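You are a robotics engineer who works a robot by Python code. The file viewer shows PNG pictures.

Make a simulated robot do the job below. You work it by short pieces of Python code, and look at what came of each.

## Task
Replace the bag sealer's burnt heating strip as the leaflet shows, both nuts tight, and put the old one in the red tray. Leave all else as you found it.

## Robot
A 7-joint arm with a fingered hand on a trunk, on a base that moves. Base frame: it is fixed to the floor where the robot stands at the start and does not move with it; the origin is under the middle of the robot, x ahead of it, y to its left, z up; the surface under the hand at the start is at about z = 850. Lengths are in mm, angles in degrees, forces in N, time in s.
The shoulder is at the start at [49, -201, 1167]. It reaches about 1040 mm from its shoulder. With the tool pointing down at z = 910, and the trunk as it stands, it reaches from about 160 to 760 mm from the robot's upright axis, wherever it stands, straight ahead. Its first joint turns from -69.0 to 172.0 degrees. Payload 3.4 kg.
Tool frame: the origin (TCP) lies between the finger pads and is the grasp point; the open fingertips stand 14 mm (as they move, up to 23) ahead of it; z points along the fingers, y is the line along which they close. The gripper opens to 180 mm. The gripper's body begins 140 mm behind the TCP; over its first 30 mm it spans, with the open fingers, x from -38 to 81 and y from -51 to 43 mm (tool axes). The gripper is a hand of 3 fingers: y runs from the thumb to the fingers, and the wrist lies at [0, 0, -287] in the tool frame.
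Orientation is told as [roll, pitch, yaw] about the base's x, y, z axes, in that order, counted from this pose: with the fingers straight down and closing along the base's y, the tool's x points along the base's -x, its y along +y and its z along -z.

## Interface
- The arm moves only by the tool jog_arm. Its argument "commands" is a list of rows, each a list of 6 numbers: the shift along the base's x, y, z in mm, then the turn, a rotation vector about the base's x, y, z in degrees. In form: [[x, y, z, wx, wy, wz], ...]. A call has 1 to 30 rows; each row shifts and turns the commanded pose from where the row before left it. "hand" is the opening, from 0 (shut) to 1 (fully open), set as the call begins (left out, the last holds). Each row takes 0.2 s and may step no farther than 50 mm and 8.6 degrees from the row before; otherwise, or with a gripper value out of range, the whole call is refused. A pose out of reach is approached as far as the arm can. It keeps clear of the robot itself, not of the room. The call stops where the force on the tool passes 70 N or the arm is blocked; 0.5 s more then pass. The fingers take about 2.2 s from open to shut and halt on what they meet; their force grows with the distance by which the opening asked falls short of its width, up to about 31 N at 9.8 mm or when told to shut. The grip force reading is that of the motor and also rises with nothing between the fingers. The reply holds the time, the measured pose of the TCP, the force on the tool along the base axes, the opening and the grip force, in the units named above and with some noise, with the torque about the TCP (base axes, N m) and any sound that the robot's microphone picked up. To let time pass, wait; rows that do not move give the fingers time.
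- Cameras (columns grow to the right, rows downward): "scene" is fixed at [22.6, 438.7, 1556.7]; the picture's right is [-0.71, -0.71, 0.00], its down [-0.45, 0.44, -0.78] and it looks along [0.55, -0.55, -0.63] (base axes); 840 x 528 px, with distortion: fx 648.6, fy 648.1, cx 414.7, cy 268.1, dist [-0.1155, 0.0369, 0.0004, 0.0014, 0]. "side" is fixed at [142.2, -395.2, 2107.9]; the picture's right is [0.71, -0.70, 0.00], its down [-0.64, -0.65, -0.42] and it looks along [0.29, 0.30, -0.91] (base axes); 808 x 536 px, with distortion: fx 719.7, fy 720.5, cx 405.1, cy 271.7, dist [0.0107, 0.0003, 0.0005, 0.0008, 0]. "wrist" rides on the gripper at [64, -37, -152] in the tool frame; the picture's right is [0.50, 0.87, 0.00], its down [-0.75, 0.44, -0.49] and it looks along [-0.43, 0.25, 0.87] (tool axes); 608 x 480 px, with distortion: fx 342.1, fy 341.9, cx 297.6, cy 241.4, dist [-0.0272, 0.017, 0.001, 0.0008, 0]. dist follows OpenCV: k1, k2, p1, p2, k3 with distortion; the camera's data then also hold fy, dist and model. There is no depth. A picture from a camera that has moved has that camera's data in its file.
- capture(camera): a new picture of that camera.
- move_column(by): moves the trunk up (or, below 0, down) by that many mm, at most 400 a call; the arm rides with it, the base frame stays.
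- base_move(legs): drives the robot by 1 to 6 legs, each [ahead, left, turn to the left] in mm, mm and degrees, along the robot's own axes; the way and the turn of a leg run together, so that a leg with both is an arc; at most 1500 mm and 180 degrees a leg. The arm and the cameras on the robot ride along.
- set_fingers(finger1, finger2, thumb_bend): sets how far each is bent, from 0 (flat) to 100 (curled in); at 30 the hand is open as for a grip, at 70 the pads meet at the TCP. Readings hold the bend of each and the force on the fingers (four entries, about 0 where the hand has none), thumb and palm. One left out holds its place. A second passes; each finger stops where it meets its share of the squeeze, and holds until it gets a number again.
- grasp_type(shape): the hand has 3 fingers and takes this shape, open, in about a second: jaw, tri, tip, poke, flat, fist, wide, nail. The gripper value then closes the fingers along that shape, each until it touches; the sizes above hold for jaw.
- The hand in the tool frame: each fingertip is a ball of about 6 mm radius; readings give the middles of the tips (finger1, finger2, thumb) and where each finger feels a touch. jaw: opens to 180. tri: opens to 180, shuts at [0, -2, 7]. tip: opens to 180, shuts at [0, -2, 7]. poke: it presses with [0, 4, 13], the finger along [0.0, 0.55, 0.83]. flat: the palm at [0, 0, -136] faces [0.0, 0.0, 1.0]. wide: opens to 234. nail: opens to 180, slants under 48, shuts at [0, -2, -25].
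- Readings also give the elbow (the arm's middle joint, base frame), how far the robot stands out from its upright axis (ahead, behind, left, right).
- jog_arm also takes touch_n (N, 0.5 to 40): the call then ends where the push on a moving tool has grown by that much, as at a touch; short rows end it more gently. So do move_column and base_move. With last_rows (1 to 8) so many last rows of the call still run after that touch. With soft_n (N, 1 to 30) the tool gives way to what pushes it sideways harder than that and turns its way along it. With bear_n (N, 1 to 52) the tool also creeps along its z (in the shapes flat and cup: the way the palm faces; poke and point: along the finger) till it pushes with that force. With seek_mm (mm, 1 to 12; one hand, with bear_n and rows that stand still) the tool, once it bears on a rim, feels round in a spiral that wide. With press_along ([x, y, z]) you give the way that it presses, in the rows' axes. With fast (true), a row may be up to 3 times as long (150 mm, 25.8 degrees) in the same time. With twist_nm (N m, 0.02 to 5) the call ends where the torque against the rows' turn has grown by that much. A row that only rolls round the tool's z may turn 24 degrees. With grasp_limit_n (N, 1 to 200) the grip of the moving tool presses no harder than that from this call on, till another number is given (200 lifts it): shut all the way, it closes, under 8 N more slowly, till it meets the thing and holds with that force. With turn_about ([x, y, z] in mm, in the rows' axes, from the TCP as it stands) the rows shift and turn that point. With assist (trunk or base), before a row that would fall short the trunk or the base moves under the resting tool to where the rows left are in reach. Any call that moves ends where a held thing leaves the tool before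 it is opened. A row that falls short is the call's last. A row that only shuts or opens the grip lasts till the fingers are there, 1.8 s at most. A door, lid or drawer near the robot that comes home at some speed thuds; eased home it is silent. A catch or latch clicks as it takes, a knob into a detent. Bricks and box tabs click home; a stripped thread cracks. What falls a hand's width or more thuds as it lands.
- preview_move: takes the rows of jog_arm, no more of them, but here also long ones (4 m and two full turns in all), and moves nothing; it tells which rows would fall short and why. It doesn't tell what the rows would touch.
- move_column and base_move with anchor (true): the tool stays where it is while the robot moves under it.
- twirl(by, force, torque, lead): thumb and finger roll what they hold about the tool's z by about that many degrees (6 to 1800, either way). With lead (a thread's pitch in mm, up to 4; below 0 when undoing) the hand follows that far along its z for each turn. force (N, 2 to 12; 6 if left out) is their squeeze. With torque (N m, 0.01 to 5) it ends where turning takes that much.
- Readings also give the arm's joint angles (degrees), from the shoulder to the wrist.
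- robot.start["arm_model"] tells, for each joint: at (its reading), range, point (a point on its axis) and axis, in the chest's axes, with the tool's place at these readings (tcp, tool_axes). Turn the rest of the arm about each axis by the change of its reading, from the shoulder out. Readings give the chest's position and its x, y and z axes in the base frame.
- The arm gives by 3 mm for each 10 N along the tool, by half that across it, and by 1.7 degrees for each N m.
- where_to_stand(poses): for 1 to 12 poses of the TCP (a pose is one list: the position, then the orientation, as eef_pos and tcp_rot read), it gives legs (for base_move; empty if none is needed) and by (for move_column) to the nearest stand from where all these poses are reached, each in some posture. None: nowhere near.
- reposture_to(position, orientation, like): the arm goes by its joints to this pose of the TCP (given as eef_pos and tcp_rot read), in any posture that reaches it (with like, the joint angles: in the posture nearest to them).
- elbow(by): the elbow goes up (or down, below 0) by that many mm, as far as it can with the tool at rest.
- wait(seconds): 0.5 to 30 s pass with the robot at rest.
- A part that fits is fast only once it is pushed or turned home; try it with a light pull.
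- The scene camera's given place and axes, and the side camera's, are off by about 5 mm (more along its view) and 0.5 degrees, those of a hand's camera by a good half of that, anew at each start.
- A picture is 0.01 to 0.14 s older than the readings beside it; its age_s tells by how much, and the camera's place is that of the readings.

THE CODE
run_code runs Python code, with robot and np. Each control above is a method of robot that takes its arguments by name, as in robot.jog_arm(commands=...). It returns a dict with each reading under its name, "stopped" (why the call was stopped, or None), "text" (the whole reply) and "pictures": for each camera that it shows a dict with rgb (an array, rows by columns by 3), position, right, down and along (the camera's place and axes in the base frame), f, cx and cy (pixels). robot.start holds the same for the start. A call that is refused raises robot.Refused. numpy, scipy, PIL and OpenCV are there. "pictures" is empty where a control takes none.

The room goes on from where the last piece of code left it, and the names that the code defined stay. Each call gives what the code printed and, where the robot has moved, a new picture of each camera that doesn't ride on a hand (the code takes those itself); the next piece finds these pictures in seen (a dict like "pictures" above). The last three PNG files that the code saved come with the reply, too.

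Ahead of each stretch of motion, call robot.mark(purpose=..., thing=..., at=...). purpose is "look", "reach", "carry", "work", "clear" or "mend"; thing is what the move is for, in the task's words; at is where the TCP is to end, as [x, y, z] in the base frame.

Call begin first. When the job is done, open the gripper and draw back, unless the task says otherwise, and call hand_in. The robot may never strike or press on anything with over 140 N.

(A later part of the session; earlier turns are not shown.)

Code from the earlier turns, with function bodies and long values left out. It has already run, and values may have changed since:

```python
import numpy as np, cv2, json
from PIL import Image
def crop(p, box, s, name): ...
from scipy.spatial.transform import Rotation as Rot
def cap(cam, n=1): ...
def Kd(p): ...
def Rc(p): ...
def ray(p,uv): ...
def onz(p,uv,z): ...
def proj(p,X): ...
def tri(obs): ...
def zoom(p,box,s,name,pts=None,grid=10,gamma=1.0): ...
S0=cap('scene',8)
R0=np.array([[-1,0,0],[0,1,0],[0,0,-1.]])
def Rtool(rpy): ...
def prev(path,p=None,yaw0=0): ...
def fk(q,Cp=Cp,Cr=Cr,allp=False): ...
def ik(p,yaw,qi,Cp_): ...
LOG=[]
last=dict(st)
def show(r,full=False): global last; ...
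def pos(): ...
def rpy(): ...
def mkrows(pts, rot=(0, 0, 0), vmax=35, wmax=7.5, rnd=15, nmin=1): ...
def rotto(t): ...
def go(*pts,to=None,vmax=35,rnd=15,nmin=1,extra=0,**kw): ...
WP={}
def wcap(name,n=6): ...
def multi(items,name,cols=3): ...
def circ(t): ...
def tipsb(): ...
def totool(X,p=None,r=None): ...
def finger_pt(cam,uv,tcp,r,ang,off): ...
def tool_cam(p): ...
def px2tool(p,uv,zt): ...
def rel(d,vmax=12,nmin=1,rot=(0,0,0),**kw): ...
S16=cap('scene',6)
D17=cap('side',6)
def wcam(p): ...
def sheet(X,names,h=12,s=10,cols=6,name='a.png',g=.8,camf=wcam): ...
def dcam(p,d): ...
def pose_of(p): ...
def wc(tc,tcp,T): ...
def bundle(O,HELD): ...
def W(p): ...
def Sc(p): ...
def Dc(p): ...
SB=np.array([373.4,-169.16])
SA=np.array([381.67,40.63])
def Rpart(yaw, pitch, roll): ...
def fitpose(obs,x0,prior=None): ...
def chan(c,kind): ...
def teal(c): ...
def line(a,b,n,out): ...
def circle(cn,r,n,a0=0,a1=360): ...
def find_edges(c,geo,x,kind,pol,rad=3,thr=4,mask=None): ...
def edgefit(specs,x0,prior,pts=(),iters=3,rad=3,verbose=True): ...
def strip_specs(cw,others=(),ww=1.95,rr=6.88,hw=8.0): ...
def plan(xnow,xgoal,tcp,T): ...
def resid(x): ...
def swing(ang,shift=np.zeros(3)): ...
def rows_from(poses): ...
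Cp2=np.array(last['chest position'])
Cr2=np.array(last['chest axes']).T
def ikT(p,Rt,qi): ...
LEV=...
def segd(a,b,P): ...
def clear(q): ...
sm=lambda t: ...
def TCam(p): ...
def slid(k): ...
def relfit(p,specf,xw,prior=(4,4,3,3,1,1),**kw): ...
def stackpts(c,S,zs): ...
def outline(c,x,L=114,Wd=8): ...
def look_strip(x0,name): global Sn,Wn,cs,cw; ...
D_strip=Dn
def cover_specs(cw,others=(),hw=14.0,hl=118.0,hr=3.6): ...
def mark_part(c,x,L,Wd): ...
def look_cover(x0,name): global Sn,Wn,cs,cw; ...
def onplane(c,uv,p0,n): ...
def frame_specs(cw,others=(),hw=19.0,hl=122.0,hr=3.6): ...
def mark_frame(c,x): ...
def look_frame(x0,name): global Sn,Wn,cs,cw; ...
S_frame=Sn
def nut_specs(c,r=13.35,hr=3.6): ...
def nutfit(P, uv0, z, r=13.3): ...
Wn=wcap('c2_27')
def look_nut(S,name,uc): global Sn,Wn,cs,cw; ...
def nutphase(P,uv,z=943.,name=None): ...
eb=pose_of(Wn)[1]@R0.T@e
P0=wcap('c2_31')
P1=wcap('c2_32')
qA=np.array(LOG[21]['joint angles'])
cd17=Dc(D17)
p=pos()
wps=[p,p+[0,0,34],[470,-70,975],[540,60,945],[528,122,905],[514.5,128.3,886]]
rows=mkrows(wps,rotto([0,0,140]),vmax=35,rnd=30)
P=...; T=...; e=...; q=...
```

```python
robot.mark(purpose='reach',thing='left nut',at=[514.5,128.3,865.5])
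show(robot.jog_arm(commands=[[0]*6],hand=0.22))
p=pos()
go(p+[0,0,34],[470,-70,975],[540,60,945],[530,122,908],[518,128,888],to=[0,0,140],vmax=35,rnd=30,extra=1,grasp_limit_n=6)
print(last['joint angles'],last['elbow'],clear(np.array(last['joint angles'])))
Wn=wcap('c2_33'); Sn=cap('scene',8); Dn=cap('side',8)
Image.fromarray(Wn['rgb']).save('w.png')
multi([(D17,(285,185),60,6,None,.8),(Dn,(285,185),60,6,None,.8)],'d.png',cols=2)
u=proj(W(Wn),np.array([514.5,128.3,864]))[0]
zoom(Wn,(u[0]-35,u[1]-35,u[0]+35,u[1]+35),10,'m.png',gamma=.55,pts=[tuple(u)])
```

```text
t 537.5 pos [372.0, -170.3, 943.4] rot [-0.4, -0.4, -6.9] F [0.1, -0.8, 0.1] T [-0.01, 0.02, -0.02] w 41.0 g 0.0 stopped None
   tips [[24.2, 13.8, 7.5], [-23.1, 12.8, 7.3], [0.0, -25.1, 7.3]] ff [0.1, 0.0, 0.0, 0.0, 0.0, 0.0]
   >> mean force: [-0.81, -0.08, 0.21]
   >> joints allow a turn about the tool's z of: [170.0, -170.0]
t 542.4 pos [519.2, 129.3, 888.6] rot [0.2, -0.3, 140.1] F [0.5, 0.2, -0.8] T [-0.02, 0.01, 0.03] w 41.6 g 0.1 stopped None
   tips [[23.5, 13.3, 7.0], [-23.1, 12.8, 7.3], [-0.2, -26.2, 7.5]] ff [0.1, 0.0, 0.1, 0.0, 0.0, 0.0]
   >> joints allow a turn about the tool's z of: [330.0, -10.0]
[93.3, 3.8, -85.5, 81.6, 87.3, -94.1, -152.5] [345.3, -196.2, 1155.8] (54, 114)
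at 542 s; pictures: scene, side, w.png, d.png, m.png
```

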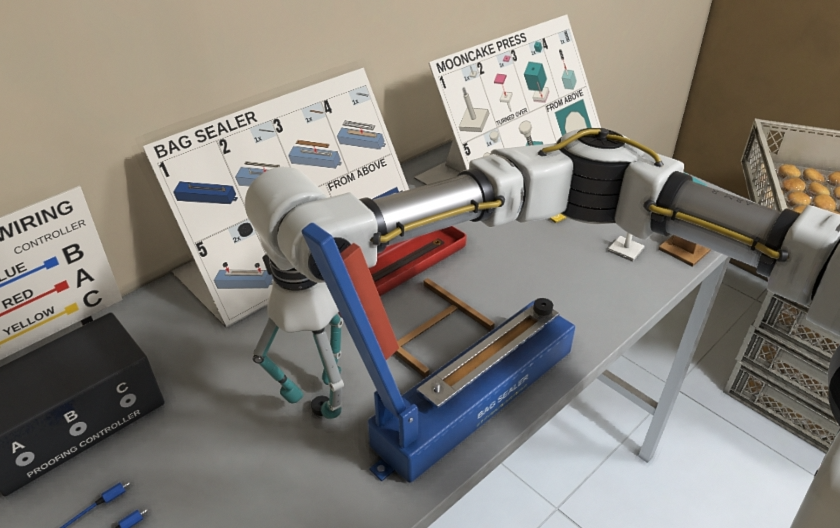

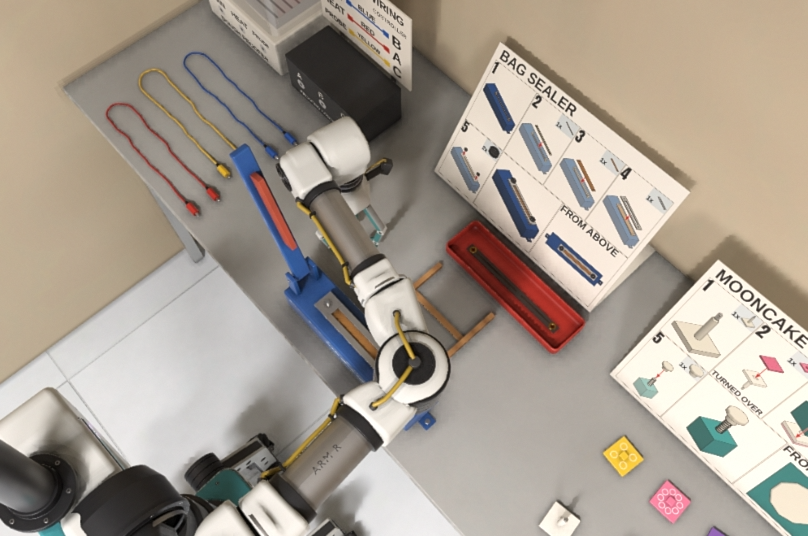

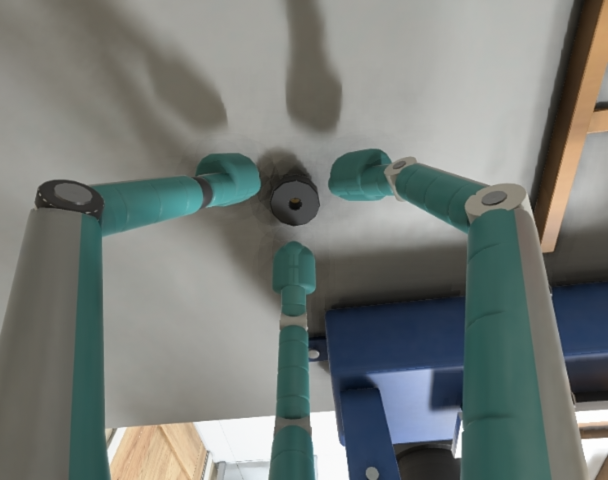

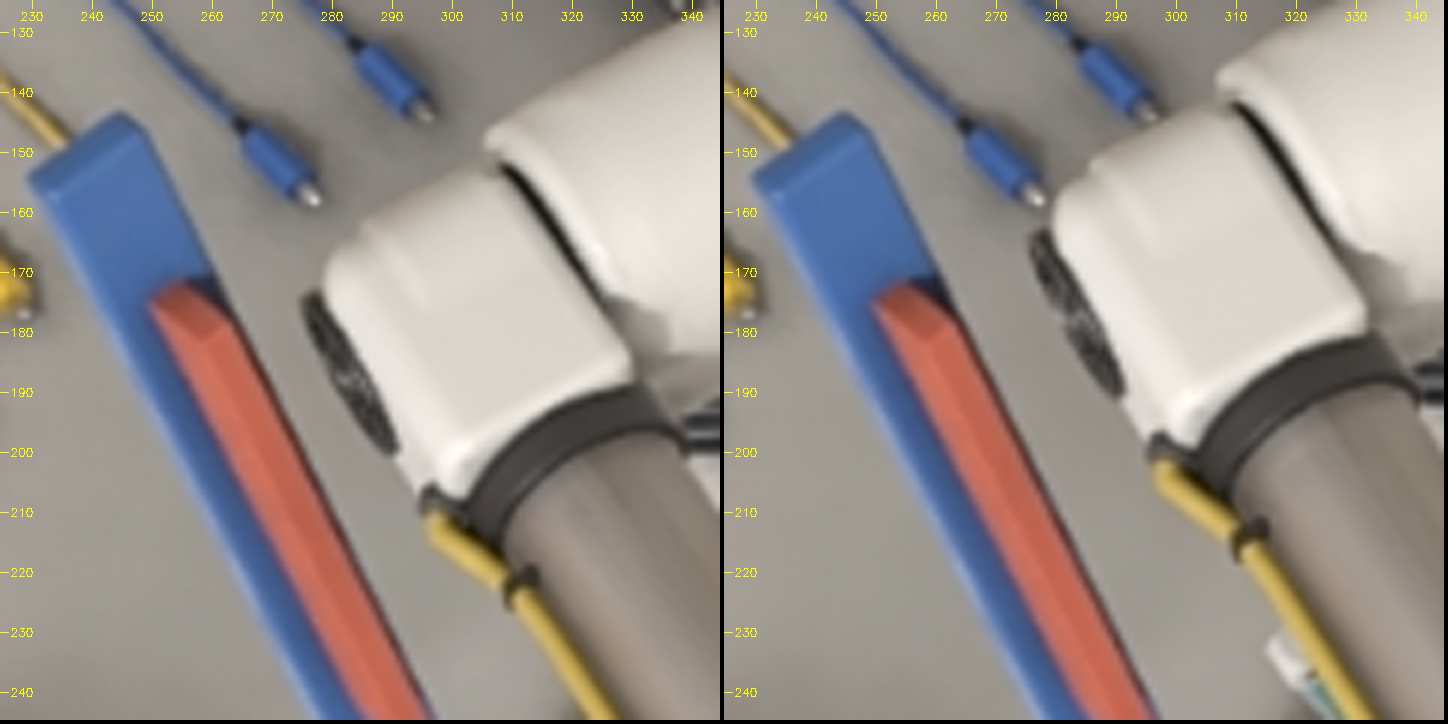

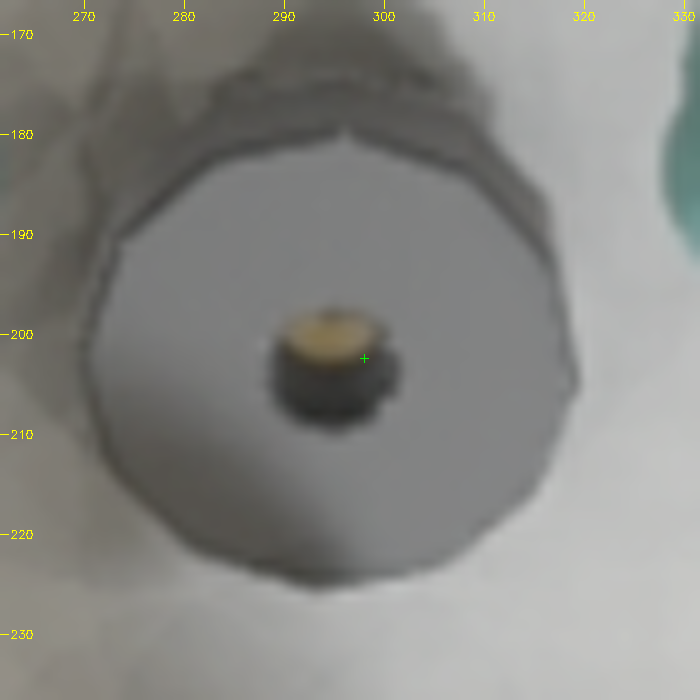

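```python
tcp,T=pose_of(Wn); X=onz(W(Wn),(295.0,203.7),864.2); d=X-tcp; print(tcp,X,d)
show(robot.jog_arm(commands=[[float(d[0]*.45),float(d[1]*.45),-3,0,0,0],[float(d[0]*.45),float(d[1]*.45),-5,0,0,0],[0,0,-5,0,0,0],[0,0,-5,0,0,0],[0,0,-3,0,0,0],[0,0,-1.7,0,0,0]],touch_n=4))
Wn=wcap('c2_34')
zoom(Wn,(255,172,335,252),10,'w.png',gamma=.55,pts=[(295.1,213.7)])
```

```text
[518.89 129.12 888.91] [514.1  130.06 864.2 ] [ -4.79   0.94 -24.71]
t 544.0 pos [513.4, 131.0, 864.2] rot [0.2, -0.4, 140.1] F [1.1, 0.4, 0.1] T [0.02, -0.01, -0.01] w 41.6 g 0.1 stopped None
   tips [[23.5, 13.3, 7.0], [-23.1, 12.8, 7.3], [-0.2, -26.2, 7.5]] ff [0.1, 0.0, 0.0, 0.1, 0.1, 0.0]
   >> joints allow a turn about the tool's z of: [330.0, -20.0]
at 544 s; pictures: scene, side, w.png
```

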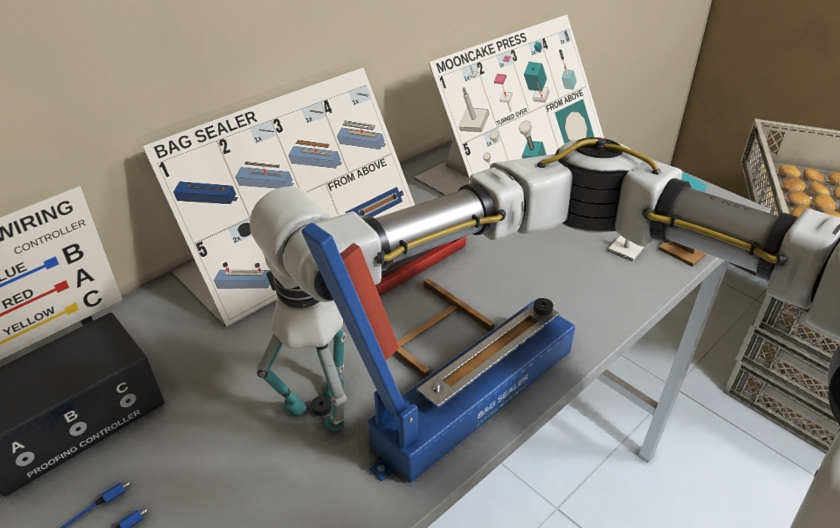

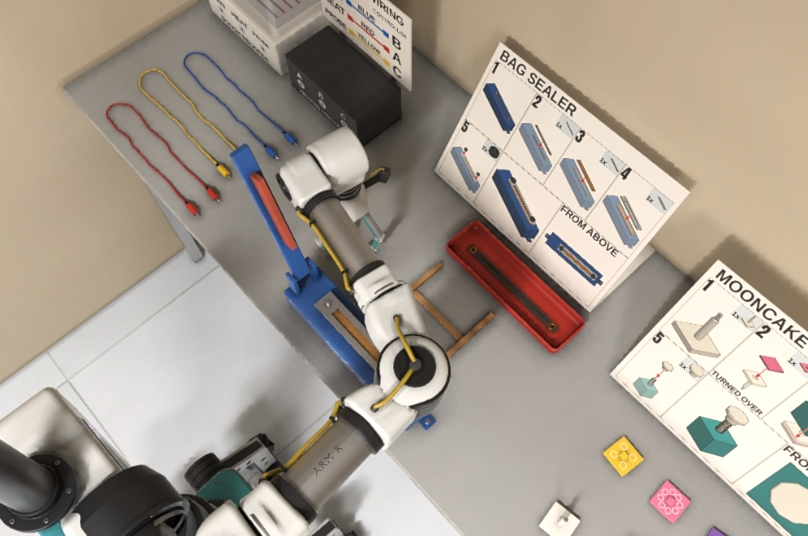

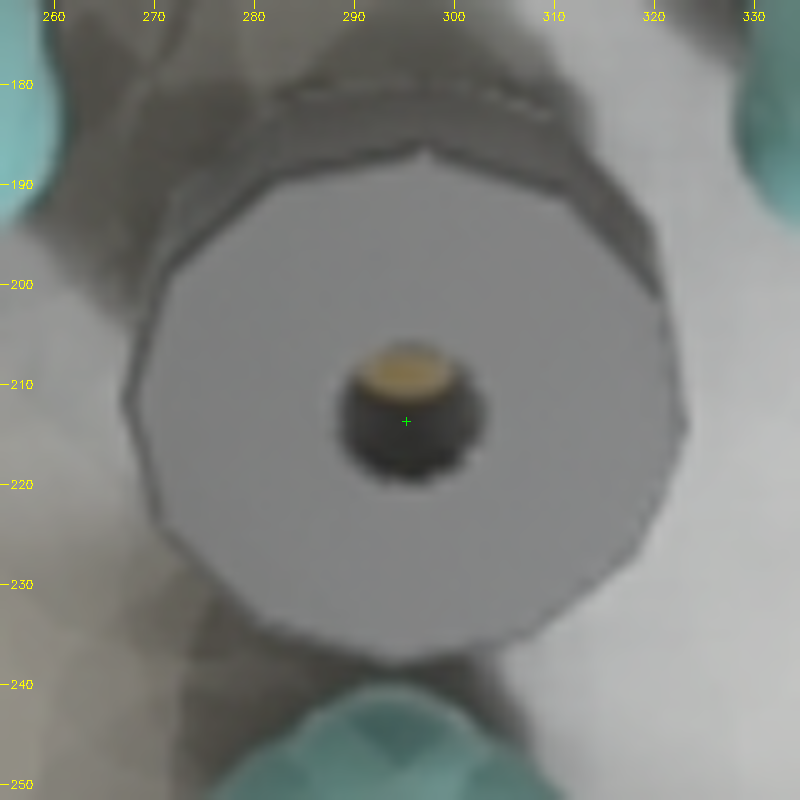

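```python
show(robot.jog_arm(commands=[[0]*6],hand=0,grasp_limit_n=6))
Wn=wcap('c2_35')
p=pos()
wps=[p,p+[5,-6,25],[512,62,945],[470,40,974],[SA[0]+5,SA[1],975],[SA[0],SA[1],962]]
rows=mkrows(wps,rotto([0,0,155]),vmax=25,rnd=25); print(len(rows))
q=np.array(last['joint angles']); P=p.copy(); T=Rtool(rpy()); cl=[]
for r in rows:
    P=P+r[:3]; T=Rot.from_rotvec(r[3:],degrees=True).as_matrix()@T
    q,e=ikT(P,T,q); cl.append((*clear(q),round(q[6])))
print(cl)
zoom(Wn,(255,172,335,252),10,'w.png',gamma=.55,pts=[(295.1,213.7)])
```

```text
t 545.4 pos [513.6, 131.0, 864.3] rot [0.1, -0.4, 140.1] F [0.1, 0.3, 0.2] T [0.0, 0.01, -0.04] w 26.0 g 4.7 stopped None
   tips [[16.3, 9.1, 7.3], [-14.9, 9.4, 7.1], [-0.5, -17.7, 6.5]] ff [3.1, 3.5, 0.0, 0.0, 3.2, 0.0]
   >> mean force: [0.12, 0.12, 0.34]
   >> touch: [[13.0, 5.5, 6.8], [-10.5, 5.2, 7.6], [-0.2, -13.1, 6.4]]
   >> joints allow a turn about the tool's z of: [330.0, -20.0]
12
[(53, 114, -153), (60, 117, -155), (65, 118, -156), (75, 123, -157), (88, 125, -158), (98, 120, -158), (108, 111, -156), (117, 99, -154), (122, 87, -152), (131, 80, -150), (139, 79, -148), (138, 76, -148)]
at 545 s; pictures: scene, side, w.png
```

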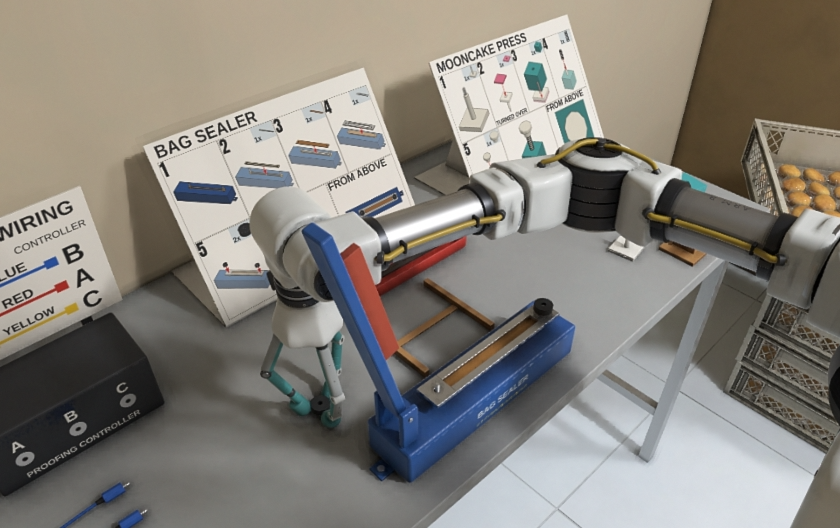

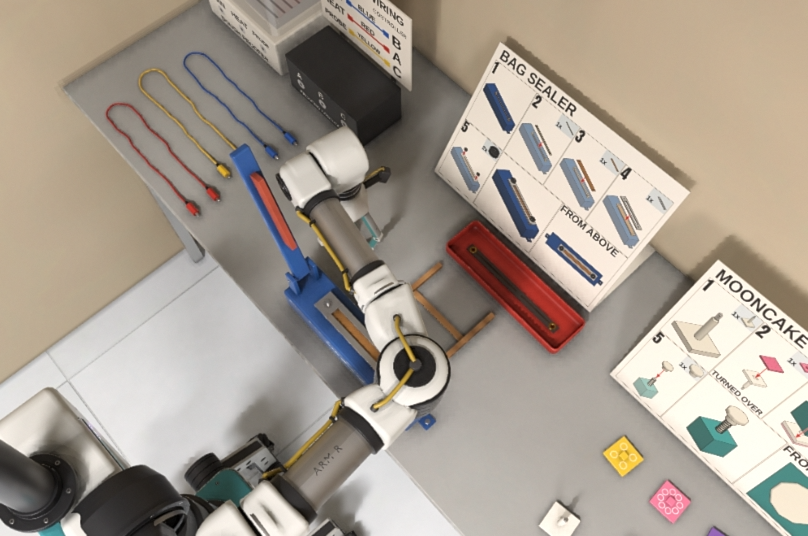

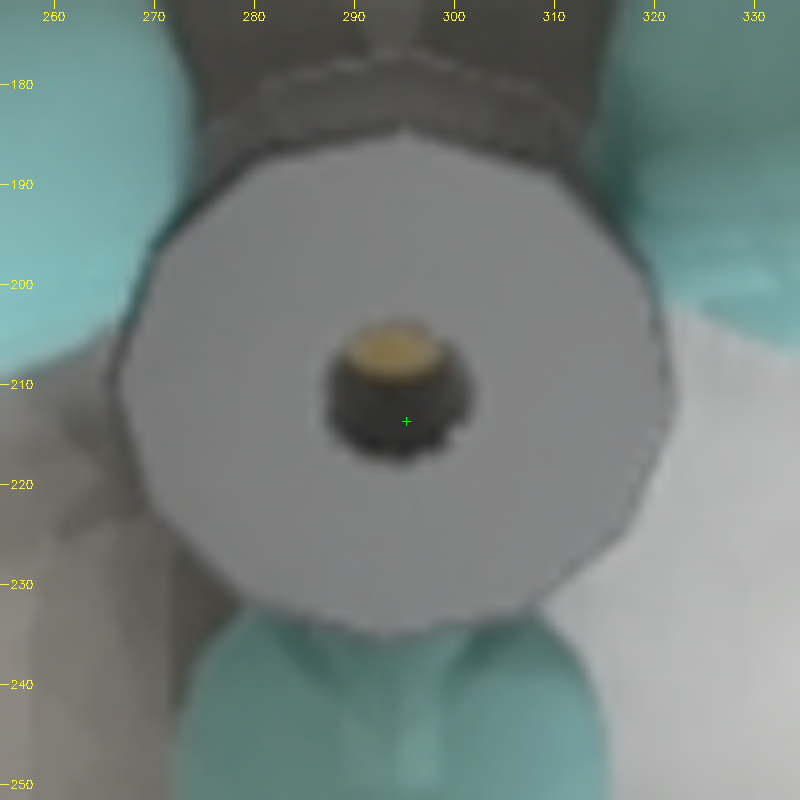

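```python
e=nutfit(Wn,(294.5,210.8),-0.7); eb=Rtool([0,0,155])@R0.T@e; print(e,eb)
t=np.r_[SA-eb[:2],961]
robot.mark(purpose='carry',thing='left nut',at=[float(t[0]),float(t[1]),948])
p=pos()
go(p+[4,-4,25],[512,62,945],[470,38,973],[t[0]+6,t[1]-1,973],t,to=[0,0,155],vmax=22,rnd=25,extra=2)
Wn=wcap('c2_36'); Sn=cap('scene',8)
cw=W(Wn); cs=Sc(Sn); tcp=pose_of(Wn)[0]; print(tcp,last['joint angles'])
multi([(Wn,(297,205),45,9,stackpts(cw,SA,[927.7,940.7,tcp[2]-0.7]),.55),(Sn,(437,378),25,16,stackpts(cs,SA,[927.7,940.7,tcp[2]-0.7]),.7)],'m.png',cols=2)
```

```text
[-1.55 -1.18 -0.7 ] [ 1.9   0.41 -0.7 ]
t 549.2 pos [378.5, 38.2, 962.3] rot [-0.3, 0.2, 155.1] F [-0.4, 0.3, 0.5] T [-0.02, 0.02, 0.02] w 25.8 g 6.5 stopped None
   tips [[16.3, 9.1, 7.3], [-14.9, 9.4, 7.1], [-0.1, -16.9, 5.7]] ff [4.4, 4.9, 0.0, 0.0, 4.9, 0.0]
   >> mean force: [0.21, 0.06, -0.18]
   >> touch: [[13.9, 5.4, 7.1], [-11.7, 5.7, 7.0], [0.2, -14.0, 6.1]]
   >> joints allow a turn about the tool's z of: [360.0, -20.0]
[378.81  37.51 962.66] [97.0, 22.3, -78.2, 119.5, 97.0, -100.1, -147.1]
at 549 s; pictures: scene, side, m.png
```

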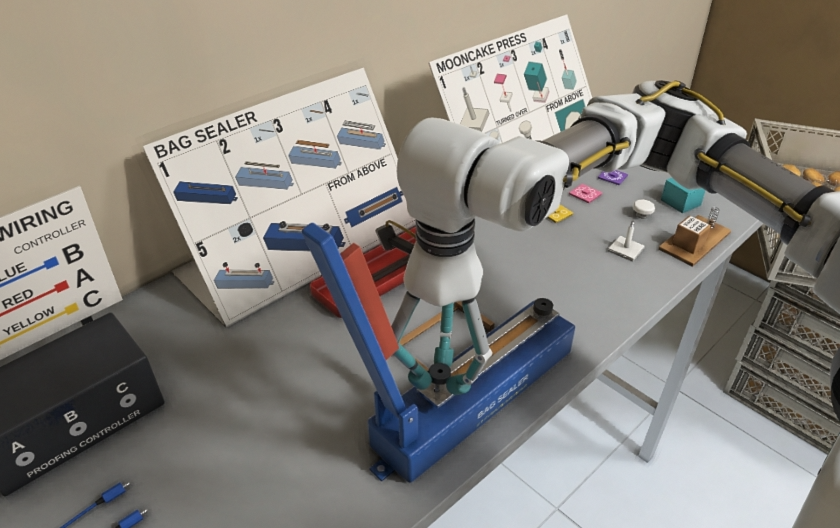

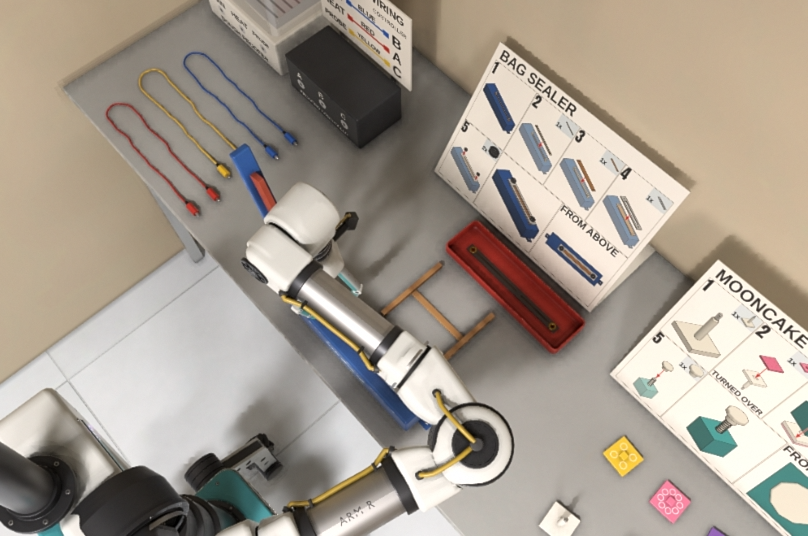

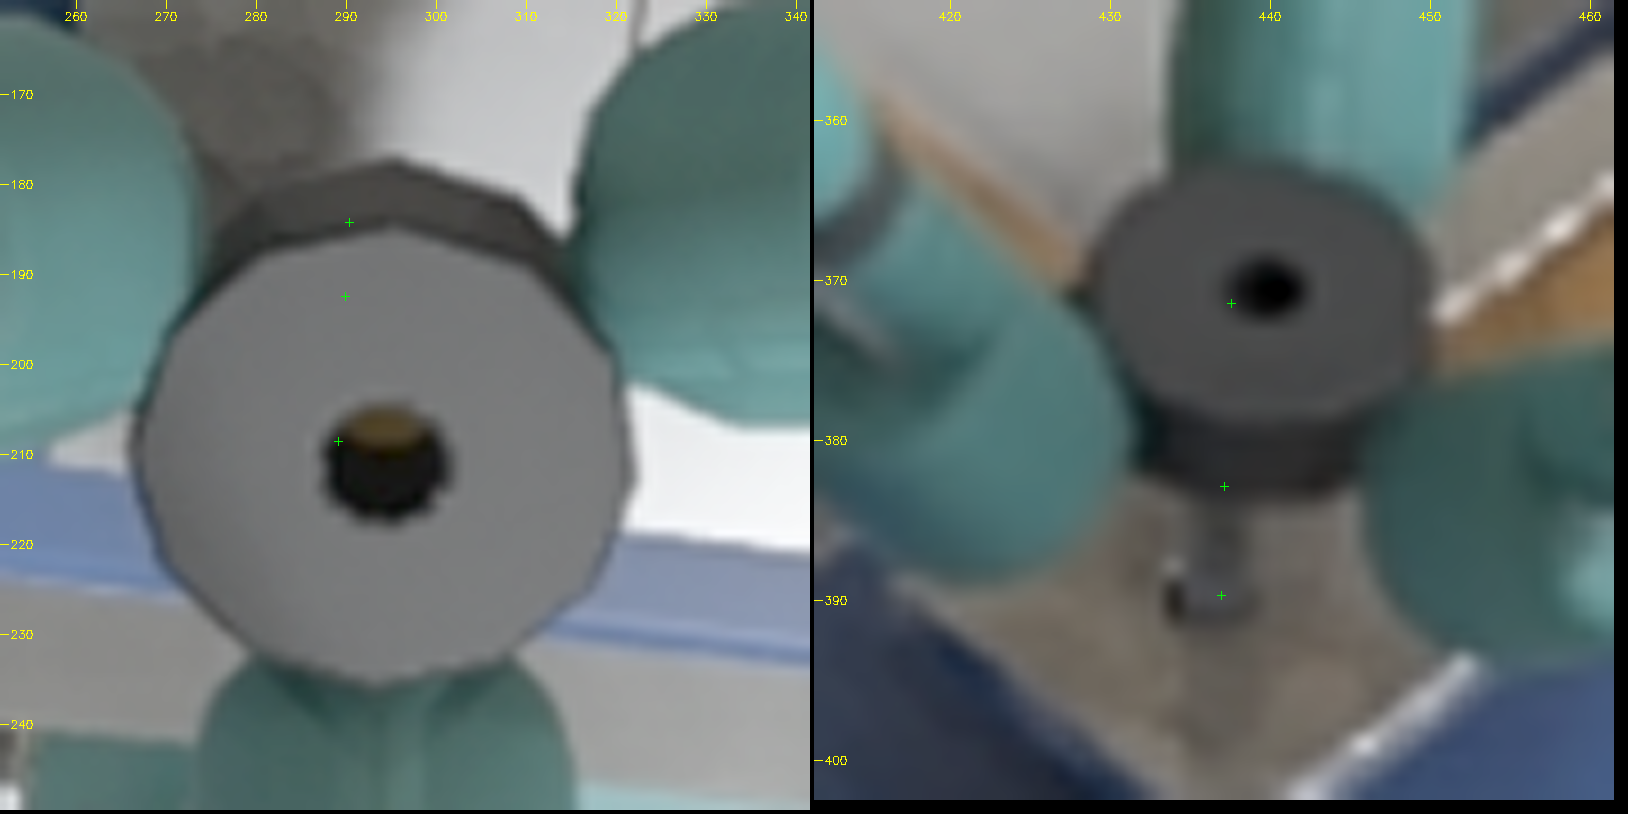

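```python
X,e=tri([(cw,(294.4,211.0)),(cs,(439.5,370.7))]); print(X,e,X[:2]-SA)
d=SA-X[:2]
show(robot.jog_arm(commands=[[float(d[0]*.5),float(d[1]*.5),-1.5,0,0,0],[float(d[0]*.4),float(d[1]*.4),-3,0,0,0]]))
Wn=wcap('c2_37'); Sn=cap('scene',8)
cw=W(Wn); cs=Sc(Sn); tcp=pose_of(Wn)[0]; print(tcp)
multi([(Wn,(297,205),45,9,stackpts(cw,SA,[927.7,940.7,tcp[2]-0.7]),.55),(Sn,(437,378),25,16,stackpts(cs,SA,[927.7,940.7,tcp[2]-0.7]),.7)],'m.png',cols=2)
```

```text
[380.73  38.05 962.12] [0.1, 0.1] [-0.94 -2.58]
t 549.9 pos [379.9, 41.5, 957.9] rot [-0.4, 0.1, 155.1] F [-0.1, -0.2, 0.3] T [0.02, 0.01, 0.04] w 25.8 g 6.3 stopped None
   tips [[16.3, 9.1, 7.3], [-14.9, 9.4, 7.1], [-0.1, -16.9, 5.7]] ff [4.4, 4.9, 0.0, 0.0, 4.8, 0.0]
   >> touch: [[13.4, 5.9, 7.0], [-10.8, 5.0, 6.7], [0.3, -12.7, 5.6]]
   >> joints allow a turn about the tool's z of: [320.0, -20.0]
[380.69  40.35 958.57]
at 550 s; pictures: scene, side, m.png
```

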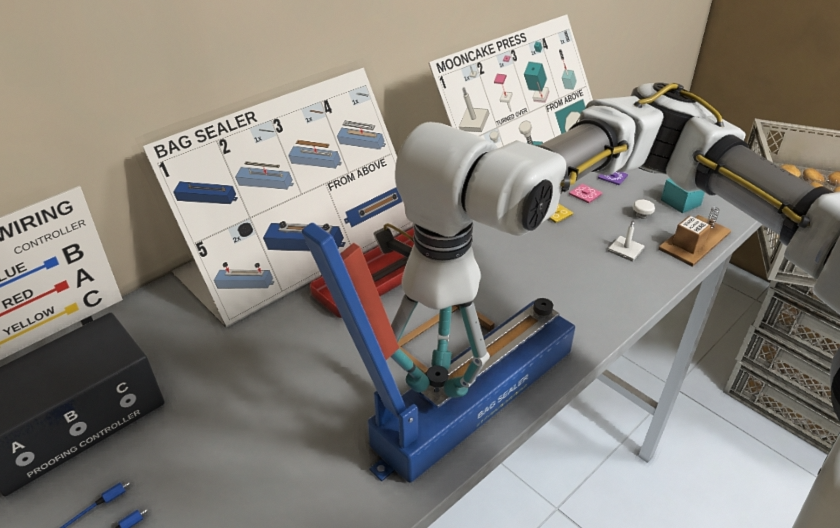

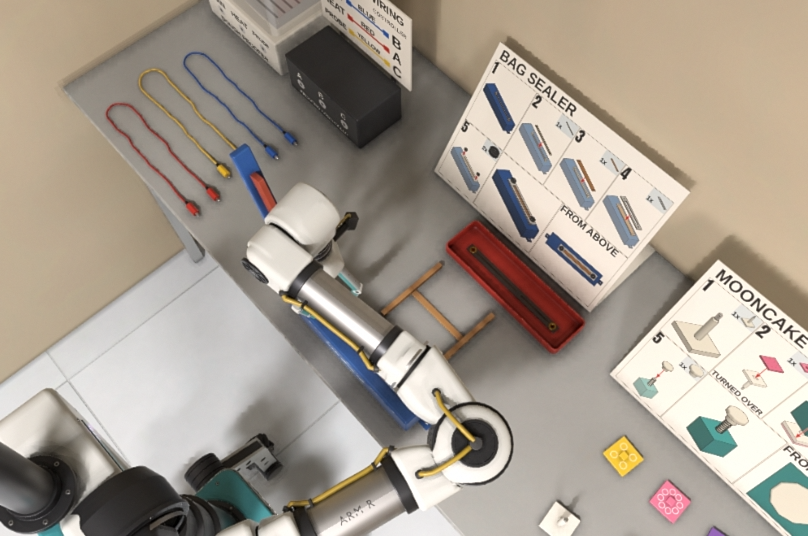

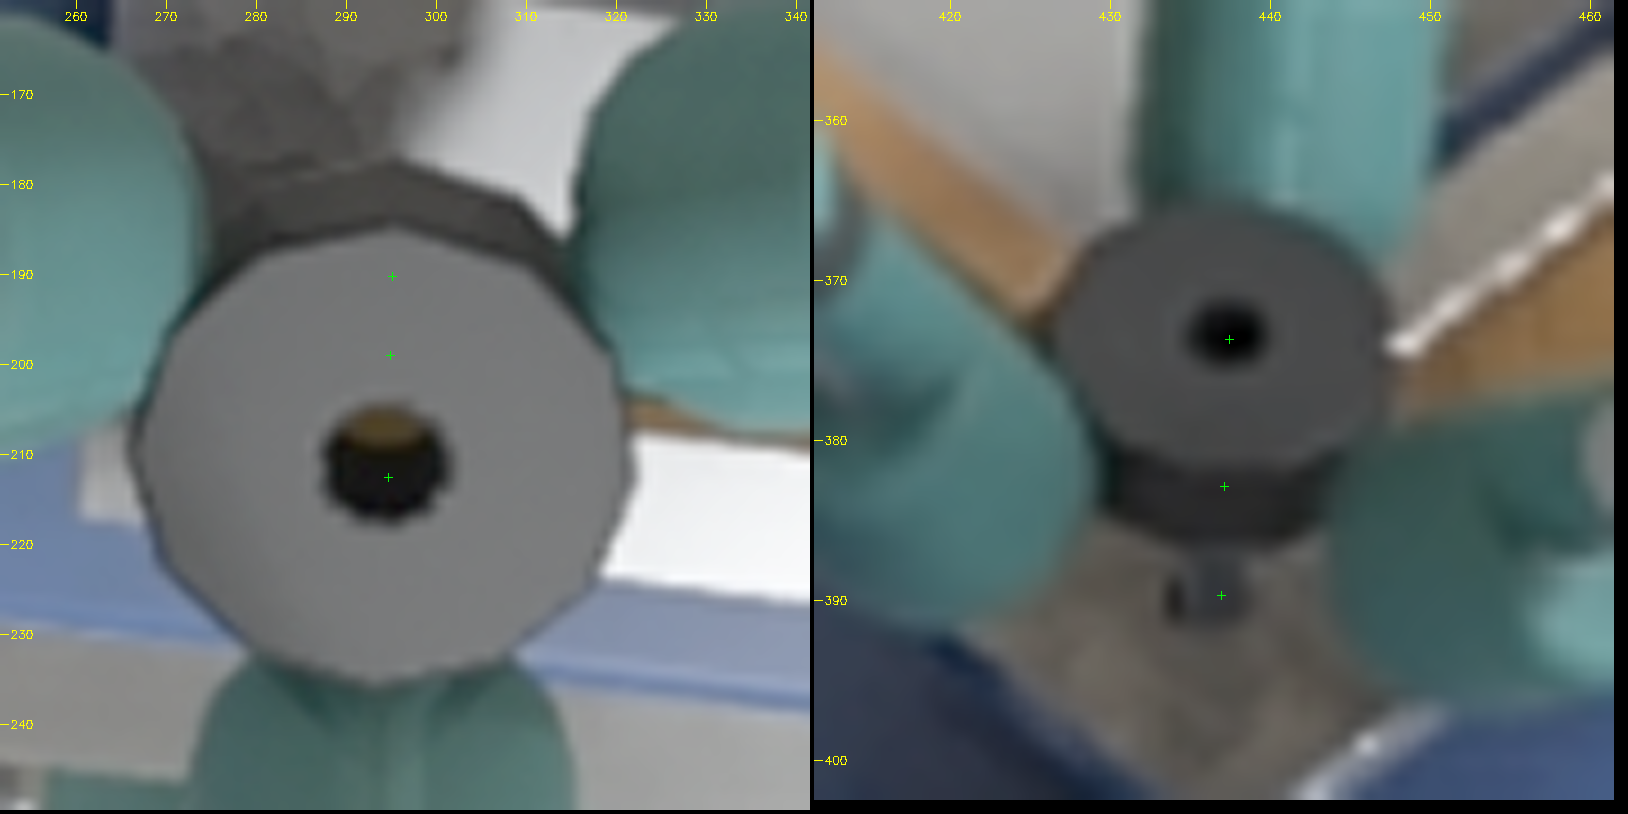

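```python
show(robot.jog_arm(commands=[[0,0,-1.5,0,0,0]]*9,touch_n=3))
look_nut(SA,'c2_38',(437,381))
```

```text
t 551.3 pos [380.8, 40.5, 955.8] rot [-0.4, 0.2, 155.1] F [0.2, -0.5, 1.4] T [0.02, -0.01, -0.01] w 26.1 g 6.7 stopped stopped in row 5: the force on the tool changed by as much as was asked; the commanded pose now lies on the row's line, as far along as the tool got
   tips [[16.3, 9.1, 7.3], [-14.9, 9.4, 7.1], [-0.1, -16.9, 5.7]] ff [4.9, 5.2, 0.1, 0.1, 5.7, 0.0]
   >> touch: [[13.1, 6.1, 7.2], [-11.2, 5.8, 6.4], [-0.1, -12.8, 6.5]]
   >> joints allow a turn about the tool's z of: [320.0, -20.0]
   >> stopped in row 5: the force on the tool changed by as much as was asked; the commanded pose now lies on the row's line, as far along as the tool got
[381.32  40.04 956.75]
at 551 s; pictures: scene, side, m.png
```

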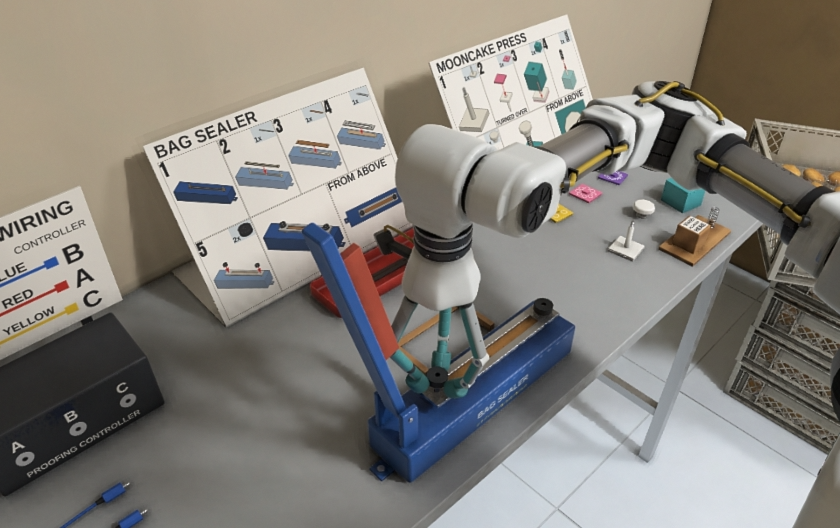

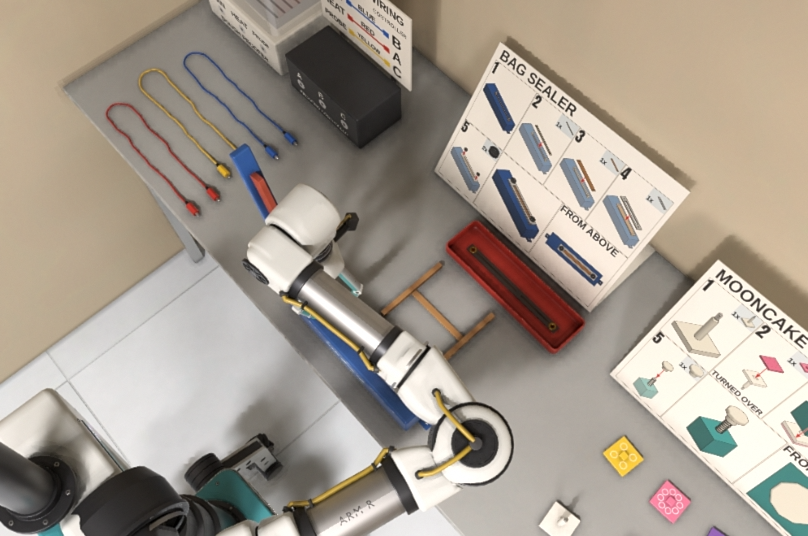

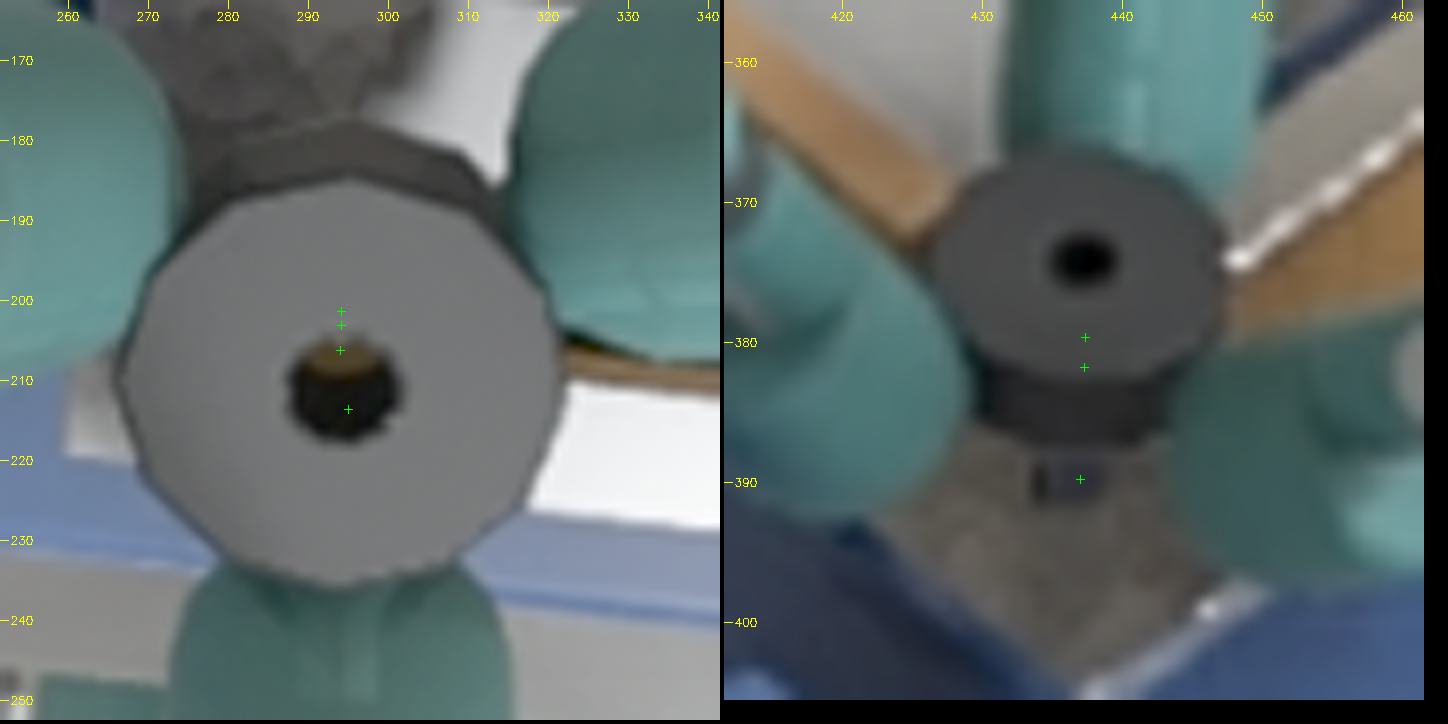

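```python
def darkcentre(P,uv,h=9):
    im=chan(P,'g'); u0,v0=int(round(uv[0])),int(round(uv[1])); a=im[v0-h:v0+h+1,u0-h:u0+h+1]
    ring=np.r_[a[0],a[-1],a[:,0],a[:,-1]]; w=np.clip(np.median(ring)-a,0,None); w=np.minimum(w,0.6*w.max()); w[w<0.12*w.max()]=0
    V,Uu=np.mgrid[v0-h:v0+h+1,u0-h:u0+h+1]; return np.array([(w*Uu).sum(),(w*V).sum()])/w.sum()
us=darkcentre(Sn,(437.2,374.1),4); uw=darkcentre(Wn,(294.5,211.3),10); print(us,uw)
X,e=tri([(cw,uw),(cs,us)]); print(X,e,X[:2]-SA)
for z in (955,956,957): print(z,onz(cw,uw,z)[:2]-SA,onz(cs,us,z)[:2]-SA)
u0=darkcentre(S0,(437.3,381.8),4); print('start nut A',u0,onz(cs,u0,943)[:2]-SA)
for k,z in (('w13',943),('w14',943)):
    P=WP[k]; u=darkcentre(P,proj(W(P),np.r_[SA,943])[0],10); print(k,u,onz(W(P),u,z)[:2]-SA)
for k in ('w15','w16'):
    P=WP[k]; tc=pose_of(P)[0]; print(k,tc,P['rpy'])
multi([(S0,(437,381),16,14,stackpts(cs,SA,[927.7,943]),.7),(S16,(437,378),16,14,stackpts(cs,SA,[927.7,943,952]),.7),(Sn,(437,378),16,14,stackpts(cs,SA,[927.7,940.7,956]),.7),
       (WP['w15'],(297,210),32,7,stackpts(W(WP['w15']),SA,[940.7,946]),.55),(WP['w16'],(297,210),32,7,stackpts(W(WP['w16']),SA,[940.7,952]),.55),(Wn,(297,210),32,7,stackpts(cw,SA,[940.7,956]),.55)],'m.png',cols=3)
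```

```text
[437.17 374.2 ] [294.47 211.44]
[382.68  40.29 955.82] [0.16, 0.16] [ 1.01 -0.34]
955 [ 0.74 -0.22] [ 1.44 -1.05]
956 [ 1.19 -0.19] [ 0.85 -0.38]
957 [ 1.64 -0.17] [0.25 0.28]
start nut A [437.44 381.24] [ 0.34 -0.75]
w13 [292.1  194.21] [-0.33  0.03]
w14 [296.86 214.81] [ 0.16 -0.11]
w15 [381.08  41.44 947.78] [  0.6  -0.7 157.8]
w16 [381.2   40.6  954.92] [  1.1  -0.6 157.4]
at 551 s; pictures: m.png
```

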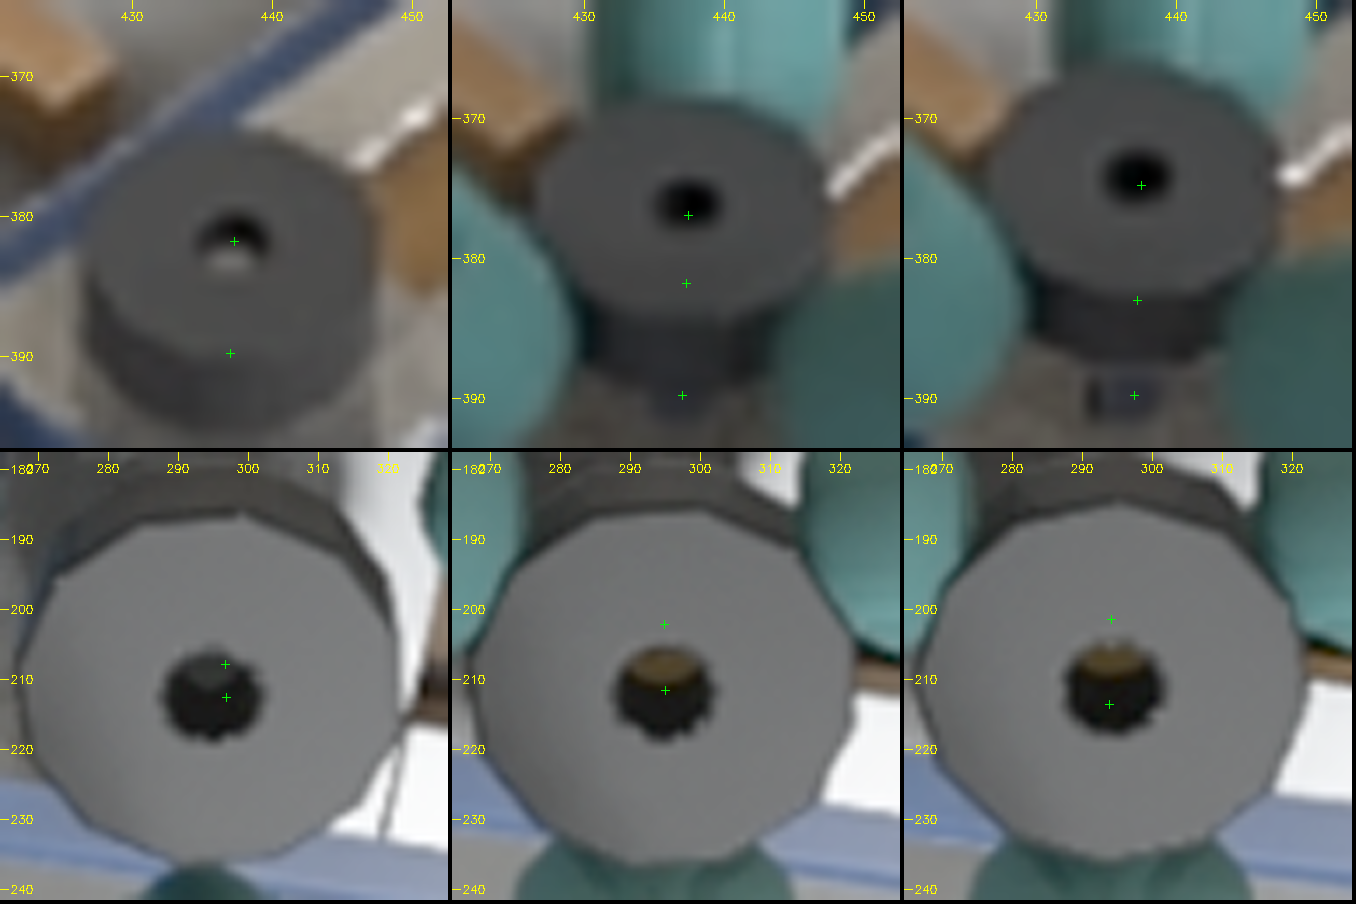

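```python
show(robot.jog_arm(commands=[[-0.7,0.2,0.4,0,0,0],[-0.5,0.1,0,0,0,0],[0,0,-0.6,0,0,0]]+[[0,0,-1.5,0,0,0]]*8,touch_n=3.5))
look_nut(SA,'c2_39',(437,381))
us=darkcentre(Sn,proj(cs,np.r_[SA,pos()[2]-0.5])[0],4); uw=darkcentre(Wn,(294.5,211.3),10); print(us,uw)
X,e=tri([(cw,uw),(cs,us)]); print(X,e,X[:2]-SA)
```

```text
t 554.1 pos [379.9, 42.0, 947.5] rot [-0.4, 0.2, 155.1] F [-0.4, 0.4, 1.2] T [0.02, 0.03, 0.0] w 26.0 g 6.0 stopped stopped in row 11: the force on the tool changed by as much as was asked; the commanded pose now lies on the row's line, as far along as the tool got
   tips [[16.5, 8.8, 5.8], [-14.9, 7.7, 6.4], [0.2, -17.6, 6.1]] ff [4.7, 5.2, 0.1, 0.0, 5.6, 0.0]
   >> touch: [[13.5, 5.1, 6.3], [-11.2, 5.9, 7.2], [-0.2, -12.5, 6.1]]
   >> joints allow a turn about the tool's z of: [320.0, -20.0]
   >> stopped in row 11: the force on the tool changed by as much as was asked; the commanded pose now lies on the row's line, as far along as the tool got
[379.58  41.2  948.22]
[437.42 379.65] [293.77 211.4 ]
[381.07  41.62 947.95] [0.4, 0.4] [-0.6   0.99]
at 554 s; pictures: scene, side, m.png
```

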